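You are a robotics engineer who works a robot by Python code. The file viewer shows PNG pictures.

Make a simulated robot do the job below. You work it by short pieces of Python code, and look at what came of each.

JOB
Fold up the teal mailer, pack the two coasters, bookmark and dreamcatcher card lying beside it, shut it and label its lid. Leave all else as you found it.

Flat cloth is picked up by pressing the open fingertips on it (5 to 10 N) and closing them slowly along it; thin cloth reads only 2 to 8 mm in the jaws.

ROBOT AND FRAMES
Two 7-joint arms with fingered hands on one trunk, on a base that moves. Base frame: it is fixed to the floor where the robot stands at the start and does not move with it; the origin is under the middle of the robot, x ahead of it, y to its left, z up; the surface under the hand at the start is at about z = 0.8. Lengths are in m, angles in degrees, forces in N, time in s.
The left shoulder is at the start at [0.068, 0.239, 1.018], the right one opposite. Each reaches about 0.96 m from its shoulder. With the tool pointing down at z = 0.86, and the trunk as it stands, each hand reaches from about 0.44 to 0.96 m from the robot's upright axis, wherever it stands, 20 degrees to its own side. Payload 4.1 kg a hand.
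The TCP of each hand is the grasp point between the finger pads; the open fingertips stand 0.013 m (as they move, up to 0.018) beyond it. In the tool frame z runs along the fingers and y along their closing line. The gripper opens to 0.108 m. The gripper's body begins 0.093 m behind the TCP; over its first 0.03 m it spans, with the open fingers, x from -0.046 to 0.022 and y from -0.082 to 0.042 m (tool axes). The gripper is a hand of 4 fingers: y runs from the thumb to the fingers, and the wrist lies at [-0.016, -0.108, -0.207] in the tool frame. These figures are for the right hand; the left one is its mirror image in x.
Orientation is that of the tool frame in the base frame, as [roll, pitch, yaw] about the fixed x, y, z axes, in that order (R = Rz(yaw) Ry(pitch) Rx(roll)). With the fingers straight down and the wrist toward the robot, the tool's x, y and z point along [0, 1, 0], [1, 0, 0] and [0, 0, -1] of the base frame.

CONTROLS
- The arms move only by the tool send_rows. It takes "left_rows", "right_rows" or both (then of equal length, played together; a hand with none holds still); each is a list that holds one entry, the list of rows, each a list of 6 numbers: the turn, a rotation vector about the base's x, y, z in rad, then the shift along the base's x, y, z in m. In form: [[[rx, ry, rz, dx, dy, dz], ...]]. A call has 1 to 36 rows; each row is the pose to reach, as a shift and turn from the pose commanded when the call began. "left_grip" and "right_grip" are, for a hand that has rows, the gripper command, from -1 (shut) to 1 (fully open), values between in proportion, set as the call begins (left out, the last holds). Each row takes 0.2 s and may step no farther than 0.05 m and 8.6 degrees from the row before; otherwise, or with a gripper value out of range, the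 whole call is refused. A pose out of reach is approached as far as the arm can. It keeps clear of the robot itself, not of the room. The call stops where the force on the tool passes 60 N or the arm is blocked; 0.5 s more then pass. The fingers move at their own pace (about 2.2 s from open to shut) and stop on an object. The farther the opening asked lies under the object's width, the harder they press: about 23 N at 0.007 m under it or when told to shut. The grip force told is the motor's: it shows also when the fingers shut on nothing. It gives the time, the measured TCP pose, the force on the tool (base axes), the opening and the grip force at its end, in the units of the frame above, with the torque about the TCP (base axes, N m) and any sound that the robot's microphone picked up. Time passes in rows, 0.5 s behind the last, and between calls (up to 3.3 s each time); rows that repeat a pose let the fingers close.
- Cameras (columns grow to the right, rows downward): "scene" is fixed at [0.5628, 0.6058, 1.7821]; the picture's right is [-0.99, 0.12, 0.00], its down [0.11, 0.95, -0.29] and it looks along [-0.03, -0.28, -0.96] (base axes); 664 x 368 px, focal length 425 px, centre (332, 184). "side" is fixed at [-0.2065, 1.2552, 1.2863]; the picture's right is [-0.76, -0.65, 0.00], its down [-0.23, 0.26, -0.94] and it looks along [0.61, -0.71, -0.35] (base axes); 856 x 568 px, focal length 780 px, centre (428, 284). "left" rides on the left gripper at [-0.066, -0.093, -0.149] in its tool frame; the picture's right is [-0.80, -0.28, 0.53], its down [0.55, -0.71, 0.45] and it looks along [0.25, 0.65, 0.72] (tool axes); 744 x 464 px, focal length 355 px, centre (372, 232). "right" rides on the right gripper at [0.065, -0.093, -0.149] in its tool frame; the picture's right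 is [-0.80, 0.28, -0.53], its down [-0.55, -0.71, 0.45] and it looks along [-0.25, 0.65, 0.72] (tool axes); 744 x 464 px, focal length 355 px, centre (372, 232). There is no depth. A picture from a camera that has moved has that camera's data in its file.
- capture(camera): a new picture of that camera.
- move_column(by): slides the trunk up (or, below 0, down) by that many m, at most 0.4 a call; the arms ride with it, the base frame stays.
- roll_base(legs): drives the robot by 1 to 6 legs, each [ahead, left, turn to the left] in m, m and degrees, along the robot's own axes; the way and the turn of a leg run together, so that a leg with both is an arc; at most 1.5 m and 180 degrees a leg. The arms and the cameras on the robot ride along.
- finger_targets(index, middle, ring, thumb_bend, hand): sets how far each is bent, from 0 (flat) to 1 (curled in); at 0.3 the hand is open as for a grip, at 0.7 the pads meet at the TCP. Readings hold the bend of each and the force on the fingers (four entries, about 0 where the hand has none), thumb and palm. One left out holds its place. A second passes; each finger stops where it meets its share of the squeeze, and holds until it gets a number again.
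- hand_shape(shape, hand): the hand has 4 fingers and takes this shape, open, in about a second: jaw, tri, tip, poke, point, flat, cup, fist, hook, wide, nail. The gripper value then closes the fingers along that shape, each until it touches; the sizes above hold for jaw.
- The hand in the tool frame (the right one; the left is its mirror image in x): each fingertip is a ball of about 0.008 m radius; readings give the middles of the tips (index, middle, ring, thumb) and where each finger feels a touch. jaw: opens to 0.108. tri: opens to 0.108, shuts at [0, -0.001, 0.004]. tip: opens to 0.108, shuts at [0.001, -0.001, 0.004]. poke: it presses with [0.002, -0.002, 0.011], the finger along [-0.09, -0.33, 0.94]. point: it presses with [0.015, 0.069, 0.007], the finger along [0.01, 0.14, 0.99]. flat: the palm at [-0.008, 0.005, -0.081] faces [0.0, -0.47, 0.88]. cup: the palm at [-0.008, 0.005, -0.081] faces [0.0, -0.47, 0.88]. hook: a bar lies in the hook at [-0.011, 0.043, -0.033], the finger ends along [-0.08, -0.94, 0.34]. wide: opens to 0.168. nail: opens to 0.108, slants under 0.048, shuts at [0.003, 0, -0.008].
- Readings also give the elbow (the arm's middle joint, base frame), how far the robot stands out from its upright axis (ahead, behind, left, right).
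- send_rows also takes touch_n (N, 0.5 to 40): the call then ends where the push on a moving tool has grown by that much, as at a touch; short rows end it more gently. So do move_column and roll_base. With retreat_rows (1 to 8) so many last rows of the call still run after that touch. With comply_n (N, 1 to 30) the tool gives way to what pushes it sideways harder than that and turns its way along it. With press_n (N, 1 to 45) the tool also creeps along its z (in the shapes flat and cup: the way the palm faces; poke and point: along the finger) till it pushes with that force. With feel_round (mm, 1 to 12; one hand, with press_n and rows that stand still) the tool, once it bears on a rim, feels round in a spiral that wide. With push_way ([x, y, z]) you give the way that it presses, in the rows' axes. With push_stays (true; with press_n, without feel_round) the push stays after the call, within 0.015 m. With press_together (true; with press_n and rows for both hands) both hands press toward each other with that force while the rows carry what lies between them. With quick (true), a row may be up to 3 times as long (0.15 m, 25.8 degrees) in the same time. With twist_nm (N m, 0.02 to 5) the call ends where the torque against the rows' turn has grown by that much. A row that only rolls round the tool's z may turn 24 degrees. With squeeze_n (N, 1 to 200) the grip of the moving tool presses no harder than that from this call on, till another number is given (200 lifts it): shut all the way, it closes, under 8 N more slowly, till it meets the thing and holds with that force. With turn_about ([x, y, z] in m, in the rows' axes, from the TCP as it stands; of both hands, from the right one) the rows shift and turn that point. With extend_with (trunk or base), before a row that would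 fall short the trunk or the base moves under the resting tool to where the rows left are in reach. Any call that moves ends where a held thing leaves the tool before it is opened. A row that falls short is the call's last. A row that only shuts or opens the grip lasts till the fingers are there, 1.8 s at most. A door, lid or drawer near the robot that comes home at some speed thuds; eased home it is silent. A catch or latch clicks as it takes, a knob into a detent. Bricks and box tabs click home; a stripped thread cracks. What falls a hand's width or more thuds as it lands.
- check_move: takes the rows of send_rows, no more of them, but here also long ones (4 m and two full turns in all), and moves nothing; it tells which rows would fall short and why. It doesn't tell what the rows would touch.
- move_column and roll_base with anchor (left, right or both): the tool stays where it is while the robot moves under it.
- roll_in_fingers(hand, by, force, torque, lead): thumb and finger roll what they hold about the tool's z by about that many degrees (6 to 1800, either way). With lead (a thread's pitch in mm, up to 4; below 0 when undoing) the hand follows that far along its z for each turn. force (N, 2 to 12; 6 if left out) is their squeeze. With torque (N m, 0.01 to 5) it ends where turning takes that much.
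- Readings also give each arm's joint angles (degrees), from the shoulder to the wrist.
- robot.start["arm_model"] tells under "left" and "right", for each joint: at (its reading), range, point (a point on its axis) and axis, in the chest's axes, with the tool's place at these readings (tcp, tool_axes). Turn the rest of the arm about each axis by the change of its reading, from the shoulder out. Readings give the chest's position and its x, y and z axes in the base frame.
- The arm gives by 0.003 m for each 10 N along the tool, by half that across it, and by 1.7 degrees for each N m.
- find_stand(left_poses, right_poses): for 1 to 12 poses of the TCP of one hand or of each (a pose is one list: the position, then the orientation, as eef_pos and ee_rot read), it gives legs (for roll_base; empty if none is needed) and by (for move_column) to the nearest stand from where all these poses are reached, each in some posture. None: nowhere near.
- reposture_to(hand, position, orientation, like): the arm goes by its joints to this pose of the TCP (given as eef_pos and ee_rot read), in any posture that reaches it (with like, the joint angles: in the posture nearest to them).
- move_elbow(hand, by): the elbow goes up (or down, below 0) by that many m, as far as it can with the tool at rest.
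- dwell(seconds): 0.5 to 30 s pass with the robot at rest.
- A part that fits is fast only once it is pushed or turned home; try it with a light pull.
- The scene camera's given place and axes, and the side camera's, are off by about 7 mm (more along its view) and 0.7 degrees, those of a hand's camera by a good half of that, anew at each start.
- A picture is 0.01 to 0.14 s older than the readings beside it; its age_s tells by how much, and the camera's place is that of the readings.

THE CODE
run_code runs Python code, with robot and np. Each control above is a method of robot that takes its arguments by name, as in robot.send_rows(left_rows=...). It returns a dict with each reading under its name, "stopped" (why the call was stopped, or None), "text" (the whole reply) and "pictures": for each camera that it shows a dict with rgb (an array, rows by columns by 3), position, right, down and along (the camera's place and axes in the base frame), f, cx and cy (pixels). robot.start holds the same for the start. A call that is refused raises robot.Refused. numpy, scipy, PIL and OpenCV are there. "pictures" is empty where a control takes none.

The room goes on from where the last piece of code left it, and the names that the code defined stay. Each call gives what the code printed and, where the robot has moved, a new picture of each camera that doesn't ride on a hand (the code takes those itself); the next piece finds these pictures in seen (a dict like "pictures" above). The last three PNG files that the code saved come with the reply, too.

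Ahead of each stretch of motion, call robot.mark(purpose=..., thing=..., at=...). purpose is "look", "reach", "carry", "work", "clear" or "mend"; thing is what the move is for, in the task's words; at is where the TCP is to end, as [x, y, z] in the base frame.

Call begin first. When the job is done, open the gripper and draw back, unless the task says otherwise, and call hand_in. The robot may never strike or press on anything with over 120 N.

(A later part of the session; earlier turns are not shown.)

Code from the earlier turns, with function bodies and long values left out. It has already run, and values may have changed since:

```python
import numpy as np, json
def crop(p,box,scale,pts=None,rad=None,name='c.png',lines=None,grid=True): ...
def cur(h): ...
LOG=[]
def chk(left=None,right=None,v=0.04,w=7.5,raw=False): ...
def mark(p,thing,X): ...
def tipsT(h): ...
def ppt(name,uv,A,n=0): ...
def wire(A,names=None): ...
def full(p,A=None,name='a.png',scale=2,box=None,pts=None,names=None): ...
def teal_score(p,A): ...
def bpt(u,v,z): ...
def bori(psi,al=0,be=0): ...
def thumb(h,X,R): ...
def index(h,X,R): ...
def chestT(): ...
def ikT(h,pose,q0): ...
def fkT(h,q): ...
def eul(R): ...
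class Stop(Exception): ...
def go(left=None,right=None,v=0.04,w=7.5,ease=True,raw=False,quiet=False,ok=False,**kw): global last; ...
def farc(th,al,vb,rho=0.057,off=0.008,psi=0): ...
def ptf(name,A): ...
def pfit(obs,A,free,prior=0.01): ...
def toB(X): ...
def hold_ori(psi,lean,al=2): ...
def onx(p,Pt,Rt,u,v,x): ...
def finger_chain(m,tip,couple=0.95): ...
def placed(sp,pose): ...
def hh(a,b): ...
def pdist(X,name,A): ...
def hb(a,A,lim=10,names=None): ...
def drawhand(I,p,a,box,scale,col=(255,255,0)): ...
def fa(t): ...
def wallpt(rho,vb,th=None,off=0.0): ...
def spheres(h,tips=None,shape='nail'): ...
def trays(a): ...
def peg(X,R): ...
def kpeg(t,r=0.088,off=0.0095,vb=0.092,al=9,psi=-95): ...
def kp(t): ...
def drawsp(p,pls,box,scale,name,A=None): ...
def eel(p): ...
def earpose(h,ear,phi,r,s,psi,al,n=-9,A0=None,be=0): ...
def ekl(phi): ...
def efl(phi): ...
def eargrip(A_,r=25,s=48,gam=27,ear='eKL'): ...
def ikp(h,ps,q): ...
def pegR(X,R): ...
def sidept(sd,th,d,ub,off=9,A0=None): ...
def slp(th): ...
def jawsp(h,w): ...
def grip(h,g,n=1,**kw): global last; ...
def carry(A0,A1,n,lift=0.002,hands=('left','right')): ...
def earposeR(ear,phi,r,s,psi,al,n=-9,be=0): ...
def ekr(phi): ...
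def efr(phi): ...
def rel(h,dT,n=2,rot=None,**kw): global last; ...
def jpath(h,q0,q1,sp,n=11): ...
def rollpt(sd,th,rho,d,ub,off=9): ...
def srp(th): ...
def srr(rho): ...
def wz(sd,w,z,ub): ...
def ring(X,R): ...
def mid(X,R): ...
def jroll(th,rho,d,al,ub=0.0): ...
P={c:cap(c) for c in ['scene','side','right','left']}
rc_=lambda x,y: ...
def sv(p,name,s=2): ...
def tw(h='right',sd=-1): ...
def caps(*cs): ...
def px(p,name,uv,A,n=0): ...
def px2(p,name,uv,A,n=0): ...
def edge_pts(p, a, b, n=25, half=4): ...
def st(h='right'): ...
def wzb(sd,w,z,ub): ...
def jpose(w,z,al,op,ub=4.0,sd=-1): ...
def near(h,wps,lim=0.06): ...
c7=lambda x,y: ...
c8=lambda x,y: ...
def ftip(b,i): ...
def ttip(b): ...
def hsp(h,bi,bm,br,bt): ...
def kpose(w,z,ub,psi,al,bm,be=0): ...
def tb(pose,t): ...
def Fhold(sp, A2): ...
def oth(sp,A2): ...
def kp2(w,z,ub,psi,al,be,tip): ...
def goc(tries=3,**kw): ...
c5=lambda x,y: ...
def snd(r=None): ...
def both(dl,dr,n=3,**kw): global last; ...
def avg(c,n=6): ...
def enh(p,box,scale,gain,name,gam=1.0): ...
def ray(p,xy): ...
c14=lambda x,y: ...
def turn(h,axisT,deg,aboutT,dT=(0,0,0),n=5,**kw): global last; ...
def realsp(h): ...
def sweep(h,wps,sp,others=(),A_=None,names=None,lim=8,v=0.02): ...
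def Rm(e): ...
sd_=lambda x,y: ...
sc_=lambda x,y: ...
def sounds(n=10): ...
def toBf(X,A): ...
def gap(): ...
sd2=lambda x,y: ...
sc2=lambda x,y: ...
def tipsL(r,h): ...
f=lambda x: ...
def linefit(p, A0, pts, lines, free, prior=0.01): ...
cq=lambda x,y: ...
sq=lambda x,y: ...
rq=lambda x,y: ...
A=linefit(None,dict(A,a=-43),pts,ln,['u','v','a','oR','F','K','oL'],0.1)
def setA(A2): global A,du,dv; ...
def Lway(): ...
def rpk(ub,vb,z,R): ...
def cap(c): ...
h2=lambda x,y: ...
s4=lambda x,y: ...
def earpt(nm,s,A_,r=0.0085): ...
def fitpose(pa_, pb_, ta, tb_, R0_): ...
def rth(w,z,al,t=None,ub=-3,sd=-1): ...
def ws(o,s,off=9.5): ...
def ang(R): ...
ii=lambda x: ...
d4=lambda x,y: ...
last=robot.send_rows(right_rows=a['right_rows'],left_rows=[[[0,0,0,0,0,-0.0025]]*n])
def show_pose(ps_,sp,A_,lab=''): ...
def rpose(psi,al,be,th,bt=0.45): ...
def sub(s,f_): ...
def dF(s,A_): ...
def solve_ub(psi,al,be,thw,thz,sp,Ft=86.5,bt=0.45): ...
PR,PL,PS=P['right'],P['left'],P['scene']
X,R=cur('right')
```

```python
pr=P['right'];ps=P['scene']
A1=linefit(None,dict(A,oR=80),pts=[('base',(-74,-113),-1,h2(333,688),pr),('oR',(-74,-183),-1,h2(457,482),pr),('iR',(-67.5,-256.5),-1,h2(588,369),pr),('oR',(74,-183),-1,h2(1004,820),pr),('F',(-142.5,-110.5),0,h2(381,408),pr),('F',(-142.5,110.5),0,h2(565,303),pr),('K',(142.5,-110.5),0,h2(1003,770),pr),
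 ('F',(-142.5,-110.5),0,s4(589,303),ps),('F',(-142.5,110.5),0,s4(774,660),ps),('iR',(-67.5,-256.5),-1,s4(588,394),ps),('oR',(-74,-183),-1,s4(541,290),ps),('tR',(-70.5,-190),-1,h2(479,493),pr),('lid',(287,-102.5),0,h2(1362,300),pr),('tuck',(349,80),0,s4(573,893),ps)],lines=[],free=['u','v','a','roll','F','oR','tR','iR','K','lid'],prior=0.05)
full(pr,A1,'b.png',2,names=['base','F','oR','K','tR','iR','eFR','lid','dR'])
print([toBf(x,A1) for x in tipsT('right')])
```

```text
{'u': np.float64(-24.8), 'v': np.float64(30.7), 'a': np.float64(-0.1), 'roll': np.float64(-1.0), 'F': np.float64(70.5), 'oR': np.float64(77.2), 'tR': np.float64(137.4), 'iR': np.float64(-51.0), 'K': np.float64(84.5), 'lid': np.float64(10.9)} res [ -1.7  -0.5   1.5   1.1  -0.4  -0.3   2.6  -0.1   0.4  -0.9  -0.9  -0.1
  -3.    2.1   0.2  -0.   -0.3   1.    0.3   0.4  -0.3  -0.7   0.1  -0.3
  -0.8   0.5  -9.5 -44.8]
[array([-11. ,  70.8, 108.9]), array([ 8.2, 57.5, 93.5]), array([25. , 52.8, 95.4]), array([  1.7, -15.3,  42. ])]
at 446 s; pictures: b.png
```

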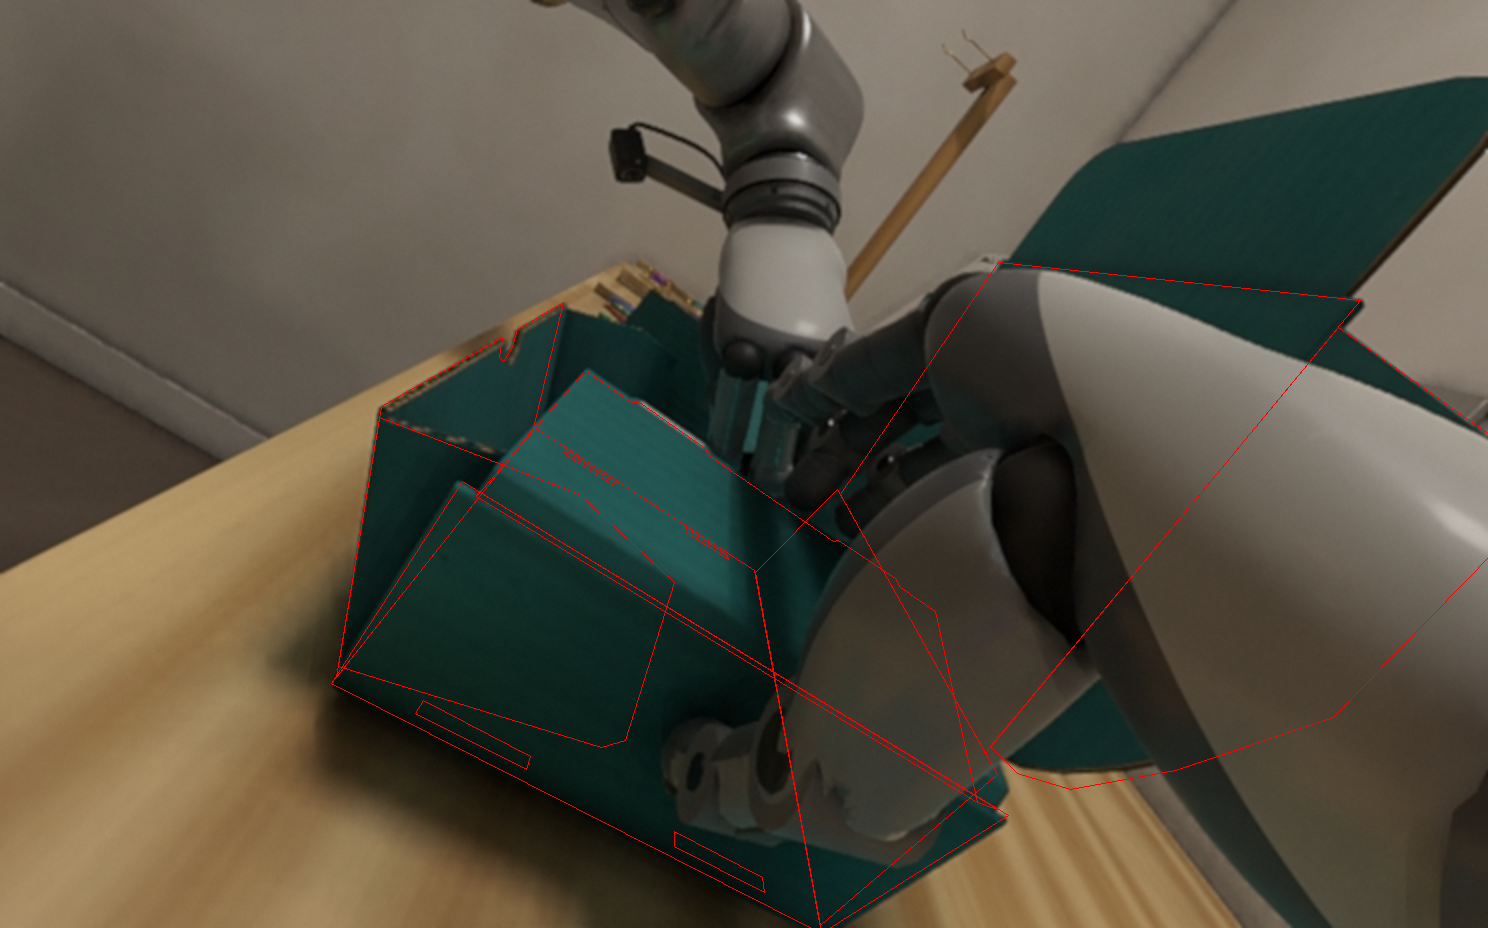

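```python
A1=linefit(None,dict(A,oR=80,tR=47),pts=[('base',(-74,-113),-1,h2(333,688),pr),('oR',(-74,-183),-1,h2(457,482),pr),('iR',(-67.5,-256.5),-1,h2(588,369),pr),('oR',(74,-183),-1,h2(1004,820),pr),('F',(-142.5,-110.5),0,h2(381,408),pr),('F',(-142.5,110.5),0,h2(565,303),pr),('K',(142.5,-110.5),0,h2(1003,765),pr),
 ('F',(-142.5,-110.5),0,s4(589,303),ps),('F',(-142.5,110.5),0,s4(774,660),ps),('iR',(-67.5,-256.5),-1,s4(588,394),ps),('oR',(-74,-183),-1,s4(541,290),ps),('lid',(287,-102.5),0,h2(1362,300),pr)],lines=[],free=['u','v','a','roll','F','oR','iR','K','lid'],prior=0.05)
print([toBf(x,A1) for x in tipsT('right')])
print(toBf(ppt('iR',(0,-256.5),A1),A1),toBf(ppt('iR',(0,-190),A1),A1))
print(hb(realsp('right'),A1,15))
enh(pr,(150,120,560,464),4,1.8,'b.png',0.8)
enh(P['left'],(200,0,460,200),5,2.5,'c.png',0.7)
```

```text
{'u': np.float64(-24.7), 'v': np.float64(30.7), 'a': np.float64(-0.2), 'roll': np.float64(-0.9), 'F': np.float64(70.5), 'oR': np.float64(77.5), 'iR': np.float64(47.8), 'K': np.float64(85.0), 'lid': np.float64(10.2)} res [-2.  -0.6  1.2  0.9 -0.4 -0.3  2.  -0.2  0.2 -0.6 -0.3 -0.  -4.   4.6
  0.2  0.1 -0.5  1.1  0.5  0.8 -0.2 -0.5 -0.3  0.4]
[array([-11. ,  70.9, 109. ]), array([ 8.1, 57.6, 93.7]), array([25. , 53.1, 95.5]), array([  1.9, -15.3,  42.3])]
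[ 0.  54.7 83.1] [ -0.  -11.2  74.1]
{'eKR': (2, 't3'), 'eFR': (10, 't3'), 'oR': (-3, 't3'), 'tR': (14, 't3'), 'iR': (3, 'm3')}
at 446 s; pictures: b.png, c.png
```

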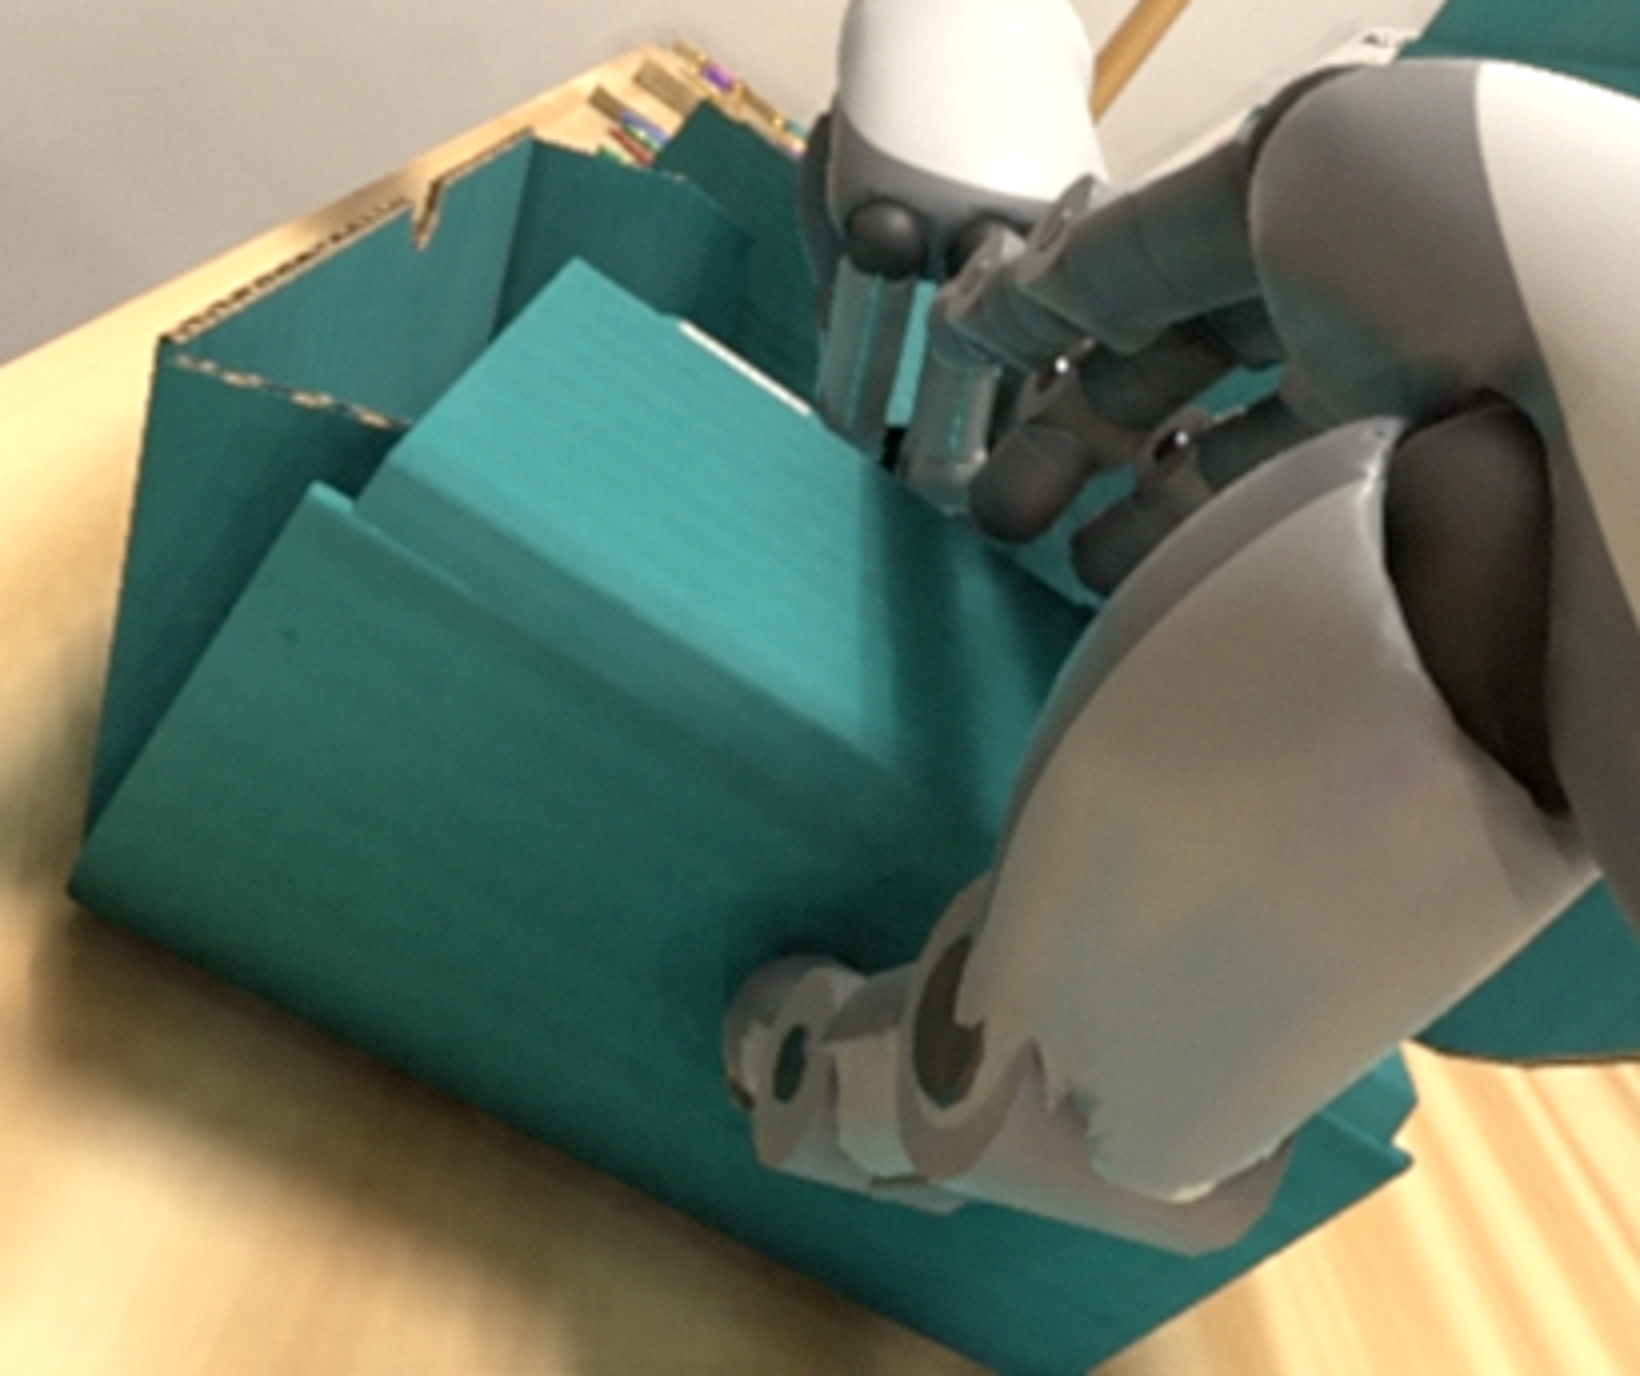

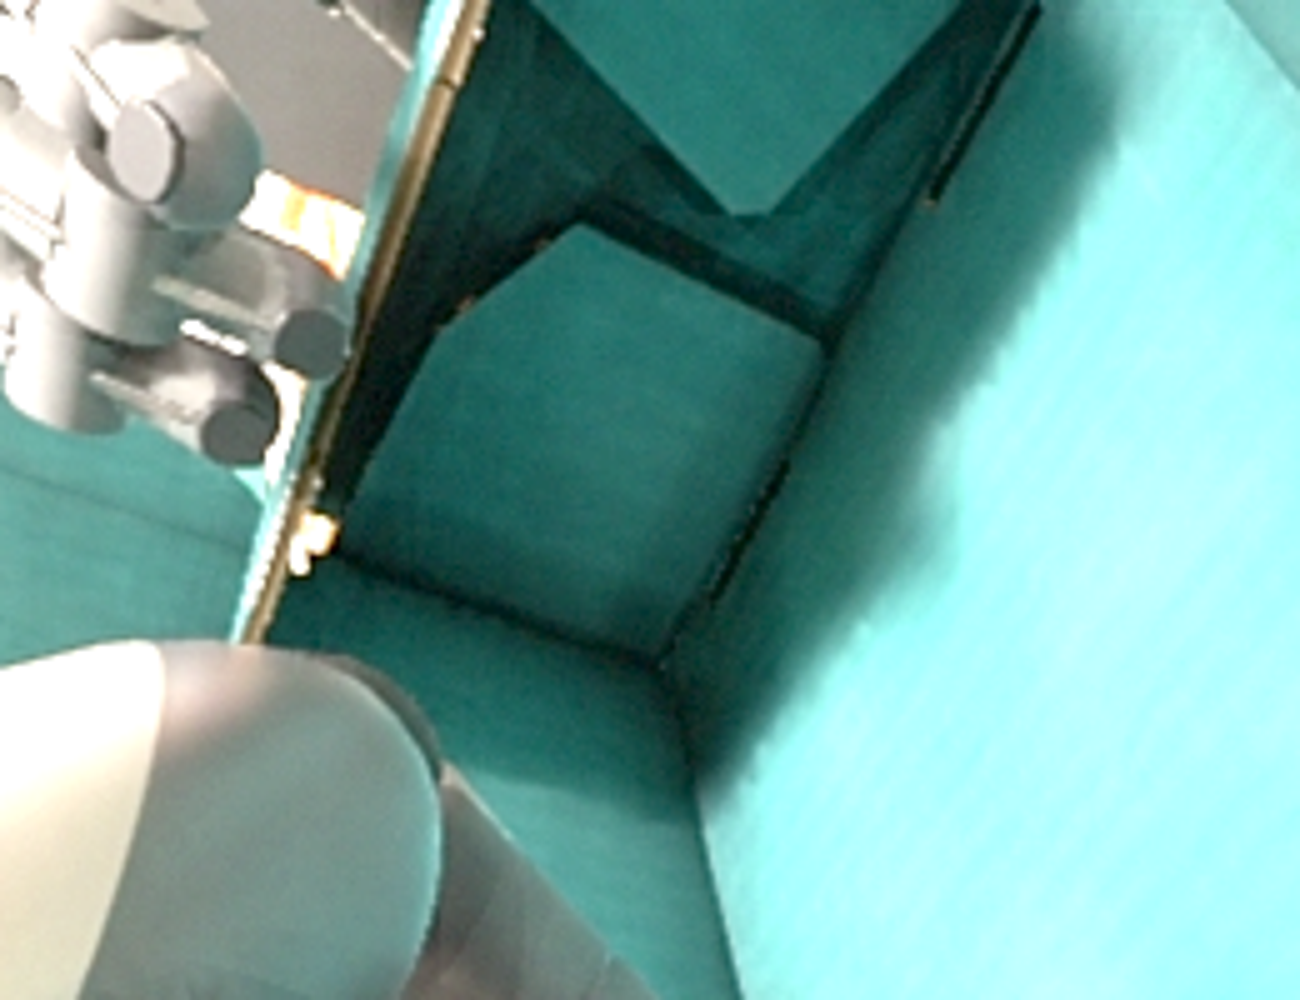

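```python
print(set(k for r in LOG for k in r.keys()))
print([ (i,ln) for i,r in enumerate(LOG) for ln in r['text'].split('\n') if any(k in ln.lower() for k in ['sound','heard','click','thud','micro'])])
setA(dict(A1,roll=0,u=-0.0240,a=0.0,K=89,lid=5))
bt=0.5
def tipsof(ps_,bi,bm,bt):
    return [toBf(ps_[0]+ps_[1]@t,A).tolist() for t in (ftip(bi,0),ftip(bm,1),ftip(bm,2),ttip(bt))]
for lab,S,bi,bm,Aa in [('P0',(98,36,-2,(-26,40,1)),.22,.37,dict(oR=66)),('P1',(115,38,-8,(-33,45,-21)),.22,.37,dict(oR=65)),('P15',(120,36,-10,(-22,51,-22)),.22,.37,dict(oR=76)),('P2',(122,32,-10,(-13,54,-22)),.22,.37,dict(oR=86)),('P2b',(122,32,-10,(-13,54,-22)),.22,.52,dict(oR=86)),
   ('S15',(133,17,-14,(-13,54,-22)),.22,.52,dict(oR=86,iR=58)),('S2',(134,6,-15,(-12.5,55,-22)),.22,.52,dict(oR=86,iR=70)),('S3',(120,6,-14,(-12.5,55,-22)),.22,.52,dict(oR=86,iR=70,F=86)),('S3b',(116,6,-14,(-12.5,55,-22)),.22,.52,dict(oR=86,iR=70,F=86))]:
    ps_=rpose(*S,bt=bt);A_=dict(A,**Aa)
    show_pose(ps_,hsp('right',bi,bm,bm,bt),A_,lab);print('    ',tipsof(ps_,bi,bm,bt))
```

```text
{'stopped', 'stopped in row 8 (right hand)', 'right_shape', 'time', 'stopped in row 9 (left hand)', 'left_still pressing with', 'left_mean force', 'left_fingertips', 'right_mean force', 'left_shape', 'left_touch', 'stopped in row 3 (right hand)', 'left_ee_rot', 'right_wrist_torque', 'right_joint angles', 'right_ee_rot', 'text', 'right_fingertips', 'stopped in row 4 (right hand)', 'stopped in row 5 (right hand)', 'chest position', 'right_eef_pos', 'trunk travel left (down, up)', 'pictures', 'right_finger forces', 'stopped in row 3 (left hand)', 'left_gripper_force', 'left_finger forces', 'left_eef_pos', 'left_joint angles', 'right_elbow', 'right_touch', 'right_contact_force', 'left_elbow', 'robot x, y, heading', 'stands out',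 'left_wrist_torque', "right joints allow a turn about the tool's z of", 'stopped in row 6 (left hand)', 'left_bend', 'right_gripper_force', 'right_gripper_width', 'right hand out of reach, approached as far as the arm can', 'left_contact_force', 'chest axes', 'stopped in row 9 (right hand)', 'stopped in row 6 (right hand)', 'right_bend', 'left_gripper_width', "left joints allow a turn about the tool's z of", 'stopped in row 2 (left hand)', 'right_still pressing with'}
[]
P0 Fhold None idx {} oth {'oR': (-1, 't3'), 'iR': (-1, 'm3')} L 93
     [[-27.0, 61.4, 104.5], [-4.4, 44.7, 89.8], [13.6, 44.9, 93.7], [1.0, -26.0, 40.0]]
P1 Fhold None idx {} oth {'oR': (3, 't3'), 'iR': (-2, 'm3')} L 121
     [[-78.8, 37.3, 110.6], [-51.2, 29.1, 97.4], [-34.4, 34.2, 103.0], [-21.0, -33.0, 45.0]]
P15 Fhold None idx {} oth {'oR': (1, 't3')} L 113
     [[-88.4, 44.2, 112.7], [-59.6, 38.0, 100.9], [-43.5, 44.6, 107.2], [-22.0, -22.0, 51.0]]
P2 Fhold None idx {} oth {'eFR': (-2, 't3'), 'oR': (1, 't3')} L 102
     [[-92.0, 55.1, 109.3], [-62.6, 48.9, 98.9], [-47.0, 56.2, 105.4], [-22.0, -13.0, 54.0]]
P2b Fhold None idx {} oth {'eFR': (-2, 't3'), 'oR': (1, 't3'), 'iR': (6, 'm3')} L 112
     [[-92.0, 55.1, 109.3], [-52.2, 35.7, 88.6], [-36.6, 43.0, 95.1], [-22.0, -13.0, 54.0]]
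S15 Fhold None idx {} oth {'eFR': (-2, 't3'), 'oR': (1, 't3'), 'iR': (-3, 'm3')} L 113
     [[-109.9, 50.9, 81.8], [-64.6, 35.0, 73.0], [-51.7, 45.5, 81.1], [-22.0, -13.0, 54.0]]
S2 Fhold None idx {'F': (4, 'i3')} oth {'eFR': (-3, 't3'), 'oR': (0, 't3'), 'tR': (6, 't3'), 'iR': (-5, 'm3')} L 109
     [[-110.3, 56.3, 62.2], [-64.9, 38.4, 61.9], [-52.8, 49.5, 70.4], [-22.0, -12.5, 55.0]]
S3 Fhold 84.0 idx {'F': (3, 'i3')} oth {'eFR': (-1, 't3'), 'oR': (0, 't3'), 'tR': (6, 't3'), 'iR': (-2, 'm3')} L 95
     [[-90.9, 75.7, 62.5], [-51.2, 47.4, 61.8], [-36.7, 55.3, 70.1], [-22.0, -12.5, 55.0]]
S3b Fhold 89.0 idx {'F': (-3, 'i3')} oth {'eFR': (-1, 't3'), 'oR': (0, 't3'), 'iR': (-1, 'm3')} L 93
     [[-84.6, 80.3, 62.5], [-46.9, 49.3, 61.8], [-31.9, 56.1, 70.1], [-22.0, -12.5, 55.0]]
at 446 s; pictures: none, as the robot has not moved
```

```python
W=[rpose(*S,bt=0.5) for S in [(97,39,-2,(-29,39,1)),(115,41,-8,(-34,45,-21)),(120,37,-10,(-22,51,-22)),(122,32,-10,(-13,54,-22))]]
chk(right=W,v=0.012,w=4)
```

```text
rows [12]
right hand would fall short: row 8 (row 8: the arm is stretched; short by 0.003 m and 3.0 degrees; another posture of the arm reaches the last pose; with extend_with the robot looks for a place from which the rows are in reach)
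right fingertips at the last pose, as now bent (base frame): [[0.365, 0.391, 0.913], [0.389, 0.398, 0.901], [0.403, 0.407, 0.907], [0.448, 0.349, 0.855]]
at 446 s; pictures: scene, side
```

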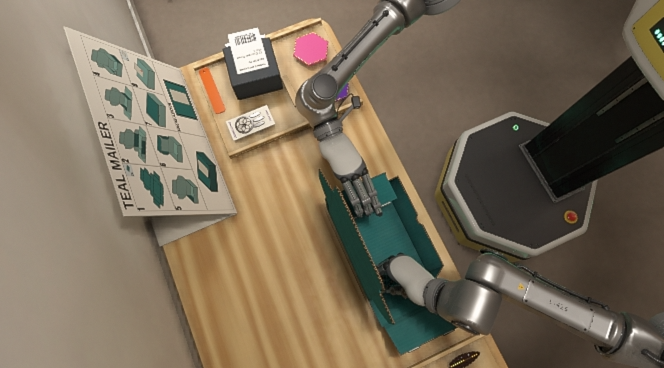

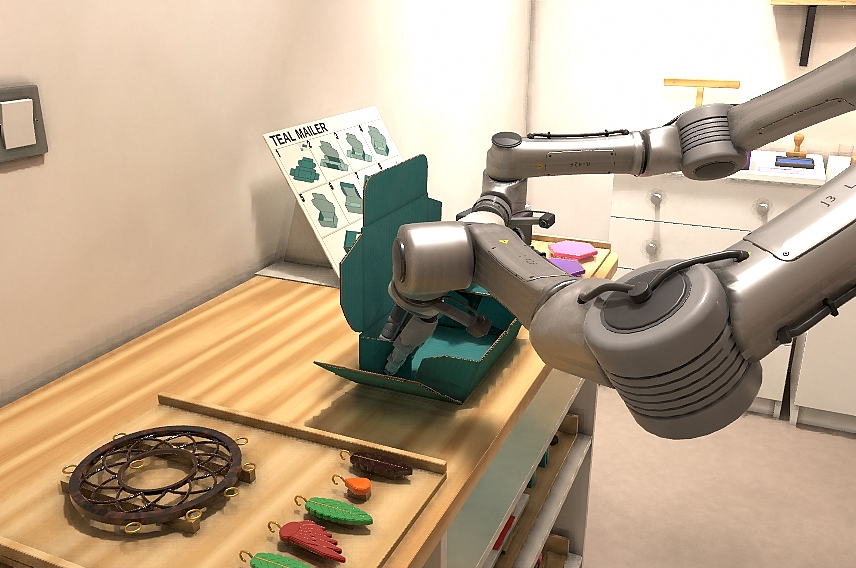

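```python
SS=[(95,39,-2,(-29,39,1)),(103,41,-5,(-34,45,-21)),(104,38,-6,(-22,51,-22)),(106,33,-7,(-13,54,-22)),(120,25,-12,(-13,54,-22)),(133,16,-14,(-13,54,-22)),(135,6,-15,(-12.5,55,-22)),(118,6,-14,(-12.5,55,-22))]
W=[rpose(*S,bt=0.5) for S in SS]
sh=np.array([-0.655,-0.24,1.2525-0.0])
for S,ps_,oR,bm in zip(SS,W,[65,65,76,86,86,86,86,86],[.37,.37,.37,.37,.52,.52,.52,.52]):
    show_pose(ps_,hsp('right',.22,bm,bm,bt),dict(A,oR=oR),S);print('    ',tipsof(ps_,.22,bm,bt))
chk(right=W[:4],v=0.012,w=4)
chk(right=W,v=0.02,w=5)
```

```text
(95, 39, -2, (-29, 39, 1)) Fhold None idx {} oth {'oR': (1, 't3'), 'iR': (-4, 'm3')} L 97
     [[-22.3, 56.3, 108.1], [-0.6, 39.2, 92.4], [17.4, 38.3, 96.2], [1.0, -29.0, 39.0]]
(103, 41, -5, (-34, 45, -21)) Fhold None idx {} oth {'oR': (3, 't3'), 'iR': (1, 'm3')} L 118
     [[-59.1, 43.9, 116.2], [-34.6, 30.8, 100.9], [-16.8, 32.2, 105.5], [-21.0, -34.0, 45.0]]
(104, 38, -6, (-22, 51, -22)) Fhold None idx {} oth {'oR': (1, 't3')} L 106
     [[-63.1, 58.6, 117.4], [-38.0, 45.1, 103.4], [-20.4, 47.0, 108.4], [-22.0, -22.0, 51.0]]
(106, 33, -7, (-13, 54, -22)) Fhold None idx {} oth {'eFR': (-2, 't3'), 'oR': (1, 't3')} L 93
     [[-67.6, 71.5, 112.1], [-41.7, 57.6, 100.2], [-24.3, 60.3, 105.8], [-22.0, -13.0, 54.0]]
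(120, 25, -12, (-13, 54, -22)) Fhold None idx {} oth {'eFR': (-2, 't3'), 'oR': (1, 't3'), 'iR': (-1, 'm3')} L 106
     [[-92.3, 63.3, 96.8], [-52.1, 40.1, 81.5], [-36.7, 47.1, 88.8], [-22.0, -13.0, 54.0]]
(133, 16, -14, (-13, 54, -22)) Fhold None idx {} oth {'eFR': (-2, 't3'), 'oR': (1, 't3'), 'iR': (-6, 'm3')} L 112
     [[-109.9, 51.7, 80.0], [-64.6, 35.4, 71.9], [-51.7, 45.9, 80.0], [-22.0, -13.0, 54.0]]
(135, 6, -15, (-12.5, 55, -22)) Fhold None idx {'F': (5, 'i3')} oth {'eFR': (-3, 't3'), 'oR': (0, 't3'), 'tR': (6, 't3'), 'iR': (-6, 'r3')} L 110
     [[-111.5, 54.8, 62.2], [-65.8, 37.7, 61.9], [-53.9, 49.0, 70.4], [-22.0, -12.5, 55.0]]
(118, 6, -14, (-12.5, 55, -22)) Fhold 86.5 idx {'F': (0, 'i3')} oth {'eFR': (-3, 't3'), 'oR': (0, 't3'), 'iR': (-7, 'm2')} L 94
     [[-87.8, 78.0, 62.5], [-49.1, 48.3, 61.8], [-34.3, 55.7, 70.1], [-22.0, -12.5, 55.0]]
rows [8]
every row is in reach
right fingertips at the last pose, as now bent (base frame): [[0.382, 0.413, 0.916], [0.407, 0.413, 0.903], [0.423, 0.418, 0.908], [0.447, 0.349, 0.855]]
rows [18]
every row is in reach
right fingertips at the last pose, as now bent (base frame): [[0.36, 0.415, 0.868], [0.388, 0.416, 0.865], [0.401, 0.425, 0.874], [0.447, 0.349, 0.856]]
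at 446 s; pictures: scene, side
```

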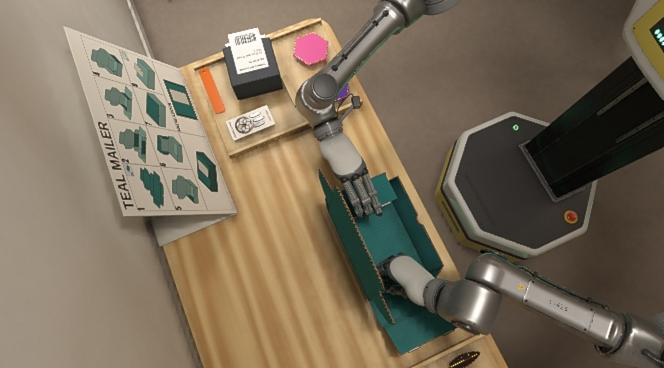

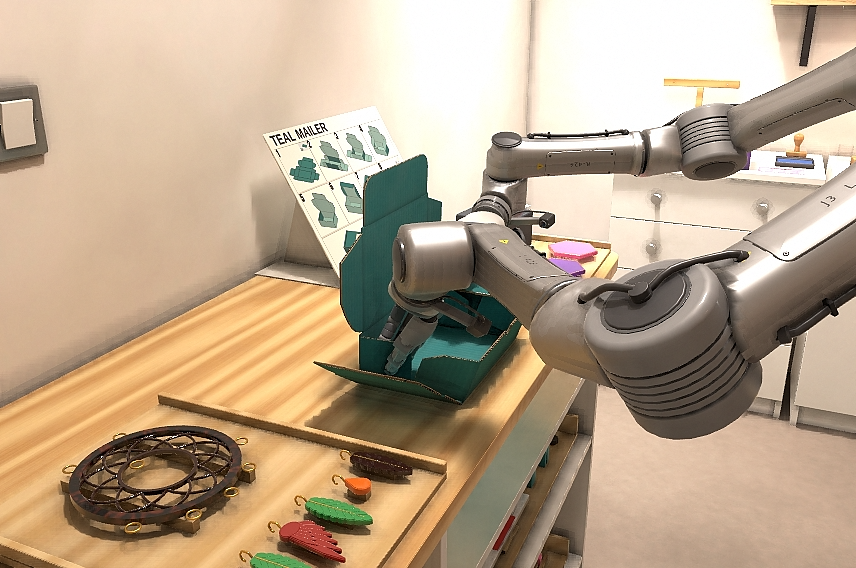

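```python
SS[0]=(95,42,-2,(-29,39,1));SS[1]=(102,43,-5,(-34,45,-21))
W=[rpose(*S,bt=0.5) for S in SS]
mark('work','teal mailer: right side wall',W[3][0])
goc(right=W[:4],v=0.010,w=4)
st('right')
caps('scene','right','left')
full(P['right'],dict(A,oR=86),'b.png',2,names=['base','F','oR','K','iR'])
crop(P['scene'],(250,100,450,330),4,None,0.008,'a.png',wire(A,['base','F','K']))
```

```text
t 448.5 stopped: None
  left T [  7.7 126.9 830.8] rot [179.5, -27.7, 24.7] F [1.1 0.8 7.6] w 0.0 ff [15.1, 2.1, 1.4, 0.0, 20.0, 0.0] q [42.7, 38.8, -53.1, 91.0, 56.8, -42.8, -40.7]
     touch T [[2.4, 128.3, 822.9], [17.6, 131.3, 833.0], [29.4, 134.3, 843.8], [7.8, 131.9, 828.9]]
  right T [-59.8 -70.7 874.9] rot [147.1, 6.8, -147.4] F [-0.8 -4.3 -0.7] w 0.0931 ff [0.0, 0.0, 0.1, 0.1, 4.8, 0.0] q [51.4, 30.9, -40.6, 60.0, 123.7, -77.5, -93.1]
     touch T [None, None, None, [-47.3, -89.4, 857.1]]
ff [0.0, 0.0, 0.1, 0.1, 4.8, 0.0] F [0.5, -4.3, -0.7] w 0.0931 [[np.float64(-65.6), np.float64(-45.9), np.float64(113.6)], [np.float64(-41.9), np.float64(-54.0), np.float64(101.4)], [np.float64(-24.8), np.float64(-54.1), np.float64(105.4)], [np.float64(-23.3), np.float64(-126.2), np.float64(54.8)]]
at 448 s; pictures: scene, side, b.png, a.png
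```

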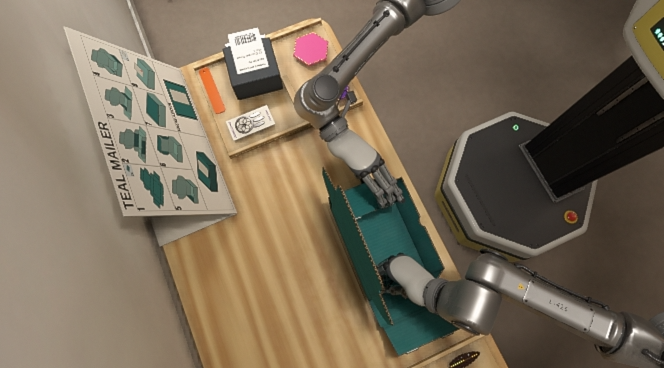

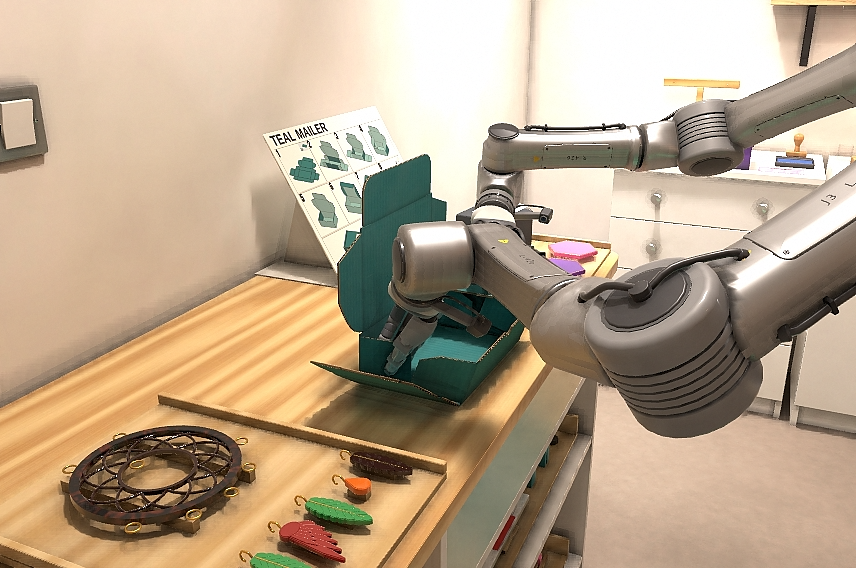

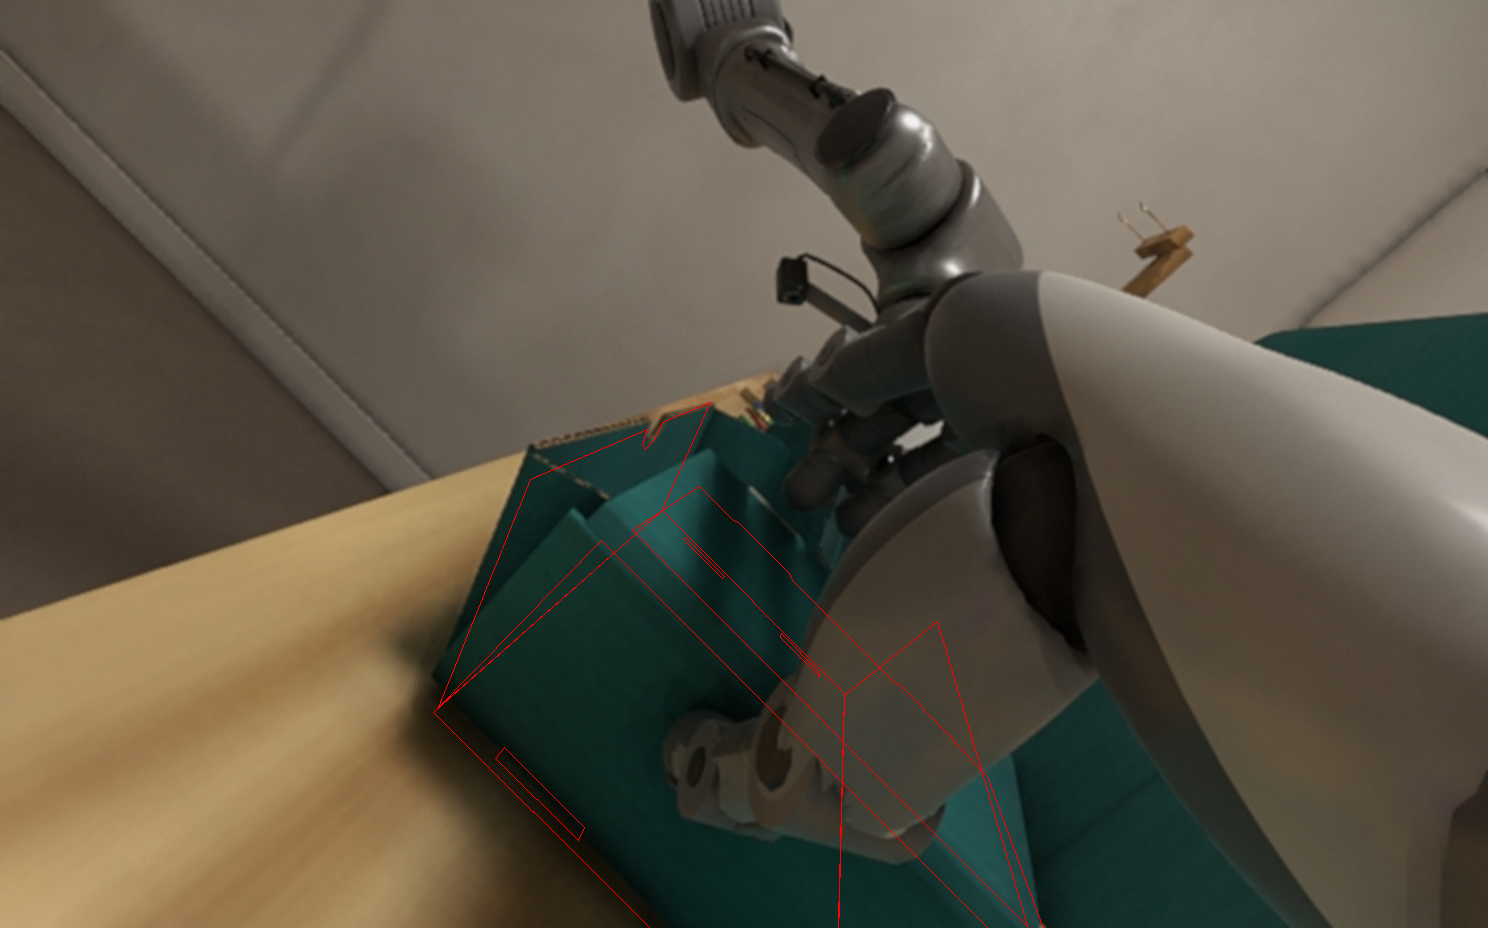

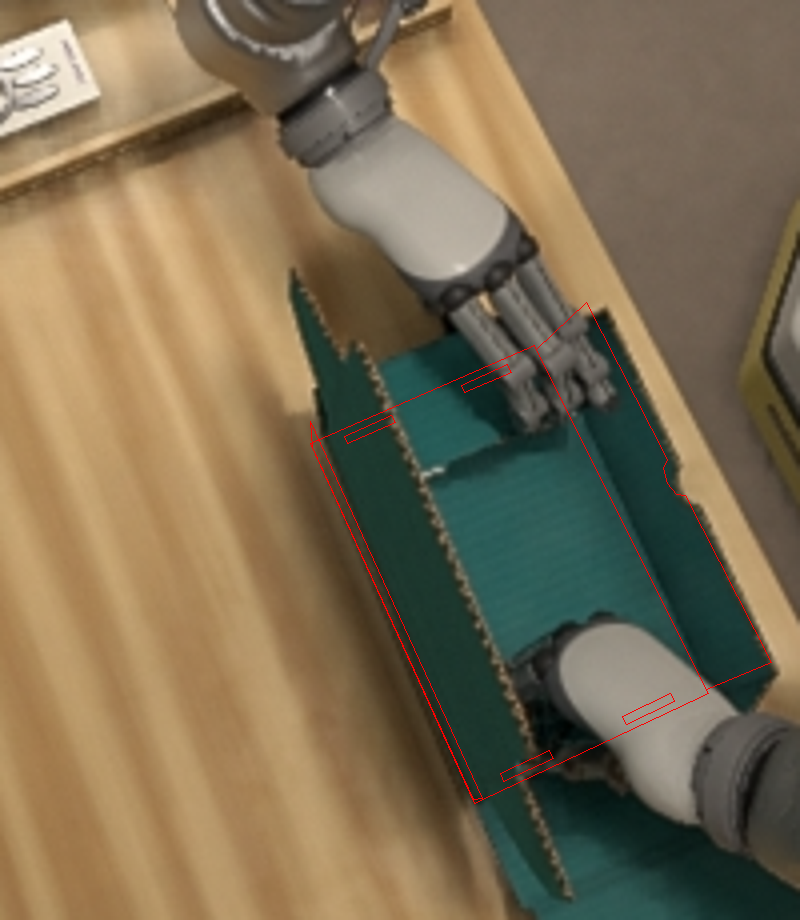

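```python
pr=P['right'];ps=P['scene']
A1=linefit(None,dict(A,oR=84),pts=[('base',(-74,-113),-1,h2(432,677),pr),('oR',(-74,-183),-1,h2(573,509),pr),('iR',(-67.5,-256.5),-1,h2(710,450),pr),('F',(-142.5,-110.5),0,h2(530,445),pr),('F',(-142.5,110.5),0,h2(712,403),pr),
 ('F',(-142.5,-110.5),0,s4(603,307),ps),('F',(-142.5,110.5),0,s4(777,668),ps),('iR',(38,-259),0,s4(432,473),ps)],lines=[],free=['u','v','a','roll','z','F','oR','iR'],prior=0.15)
print([toBf(x,A1) for x in tipsT('right')])
print(toBf(ppt('iR',(0,-256.5),A1),A1),toBf(ppt('iR',(0,-190),A1),A1),ppt('base',[(-74,-113),(74,-113),(74,113),(-74,113)],A1))
full(P['left'],A1,'c.png',2,names=['base','F','oR','K','iR'])
```

```text
{'u': np.float64(-28.0), 'v': np.float64(32.8), 'a': np.float64(-2.0), 'roll': np.float64(-1.1), 'z': np.float64(1.3), 'F': np.float64(70.8), 'oR': np.float64(78.1), 'iR': np.float64(47.2)} res [-2.2 -0.1  0.5  1.6 -0.3 -0.4  0.3 -0.9  0.2 -0.2  0.4 -0.2 -0.2  1.4
 -1.2  1.1]
[array([-59.8,  60.9, 111.3]), array([-35.9,  53.8,  99. ]), array([-18.8,  54.3, 103. ]), array([-14.8, -16.8,  51. ])]
[ 0.  55.5 83.1] [  0.  -10.4  74.2] [[-0.10592897 -0.07755778  0.80444344]
 [ 0.04198017 -0.08274296  0.80444344]
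 [ 0.04989667  0.143078    0.80017448]
 [-0.09801247  0.14826318  0.80017448]]
at 448 s; pictures: c.png
```

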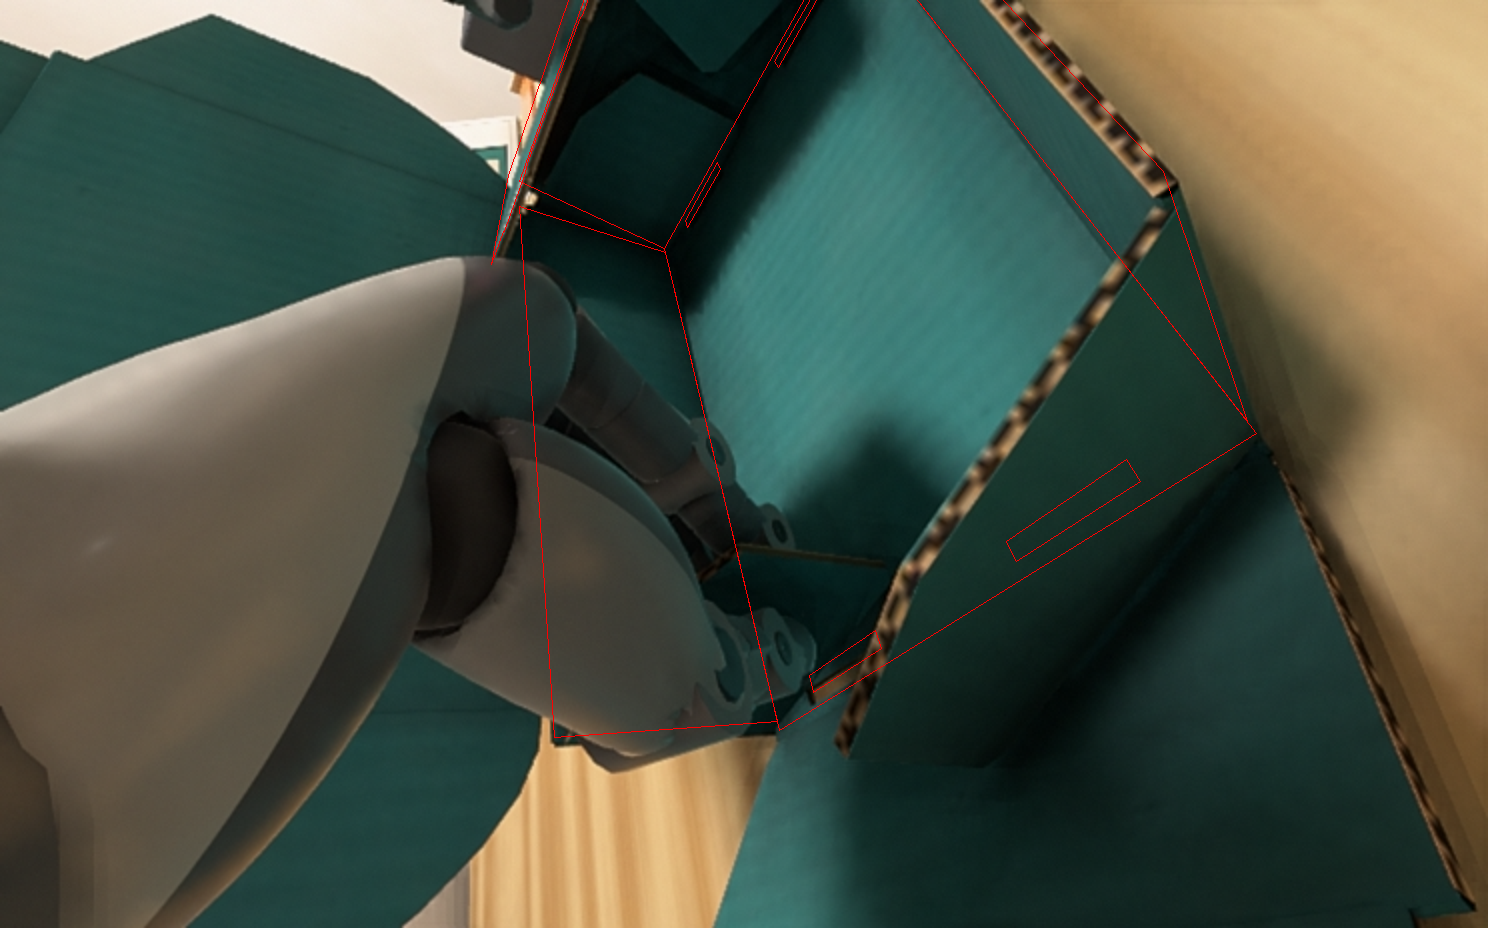

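```python
setA(dict(A1,roll=0,z=0))
print(toBf(tipsT('right')[3],A))
def tipsof(ps_,bi,bm,br,bt):
    return [toBf(ps_[0]+ps_[1]@t,A).tolist() for t in (ftip(bi,0),ftip(bm,1),ftip(br,2),ttip(bt))]
th=(-16,52,-15)
SS=[(124,27,-17,th),(141,18,-25,th),(143,8,-28,th),(132,8,-27,th),(123,8,-26,(-14,53,-15))]
W=[rpose(*S,bt=0.5) for S in SS]
for S,ps_,Fa in zip(SS,W,[71,71,71,79,87]):
    show_pose(ps_,hsp('right',.22,.03,.52,bt),dict(A,F=Fa),S);print('    ',tipsof(ps_,.22,.03,.52,bt),Fhold(placed(hsp('right',.22,.03,.52,bt),ps_),A))
chk(right=W,v=0.02,w=5)
```

```text
[-14.8 -15.8  54.8]
(124, 27, -17, (-16, 52, -15)) Fhold None idx {} oth {'eFR': (1, 't3'), 'oR': (-3, 't3'), 'tR': (6, 't3'), 'iR': (1, 'r3')} L 113
     [[-93.3, 51.2, 95.9], [-94.2, 68.8, 132.9], [-36.3, 39.9, 90.1], [-15.0, -16.0, 52.0]] None
(141, 18, -25, (-16, 52, -15)) Fhold None idx {} oth {'eFR': (1, 't3'), 'oR': (-3, 't3'), 'tR': (5, 't3'), 'iR': (-5, 'r3')} L 127
     [[-114.1, 30.3, 77.0], [-126.4, 46.8, 112.4], [-56.0, 32.9, 83.0], [-15.0, -16.0, 52.0]] None
(143, 8, -28, (-16, 52, -15)) Fhold None idx {} oth {'eFR': (1, 't3'), 'oR': (-3, 't3'), 'tR': (4, 't3'), 'iR': (-9, 'r3')} L 126
     [[-114.4, 35.5, 58.9], [-131.3, 54.4, 91.0], [-57.9, 36.1, 73.7], [-15.0, -16.0, 52.0]] None
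(132, 8, -27, (-16, 52, -15)) Fhold 74.5 idx {'F': (5, 'i3')} oth {'eFR': (1, 't3'), 'oR': (-3, 't3'), 'tR': (4, 't3'), 'iR': (-8, 'r3')} L 113
     [[-102.7, 53.6, 59.2], [-115.2, 75.8, 91.3], [-46.9, 43.6, 73.4], [-15.0, -16.0, 52.0]] 74.5
(123, 8, -26, (-14, 53, -15)) Fhold 84.0 idx {'F': (4, 'i3')} oth {'eFR': (-1, 't3'), 'oR': (-5, 't3'), 'tR': (2, 't3'), 'iR': (-7, 'r3')} L 99
     [[-90.6, 68.5, 60.5], [-99.1, 92.7, 92.5], [-36.8, 50.1, 74.2], [-15.0, -14.0, 53.0]] 84.0
rows [15]
every row is in reach
right fingertips at the last pose, as now bent (base frame): [[0.352, 0.407, 0.867], [0.381, 0.41, 0.867], [0.391, 0.418, 0.879], [0.445, 0.351, 0.855]]
at 448 s; pictures: scene, side
```

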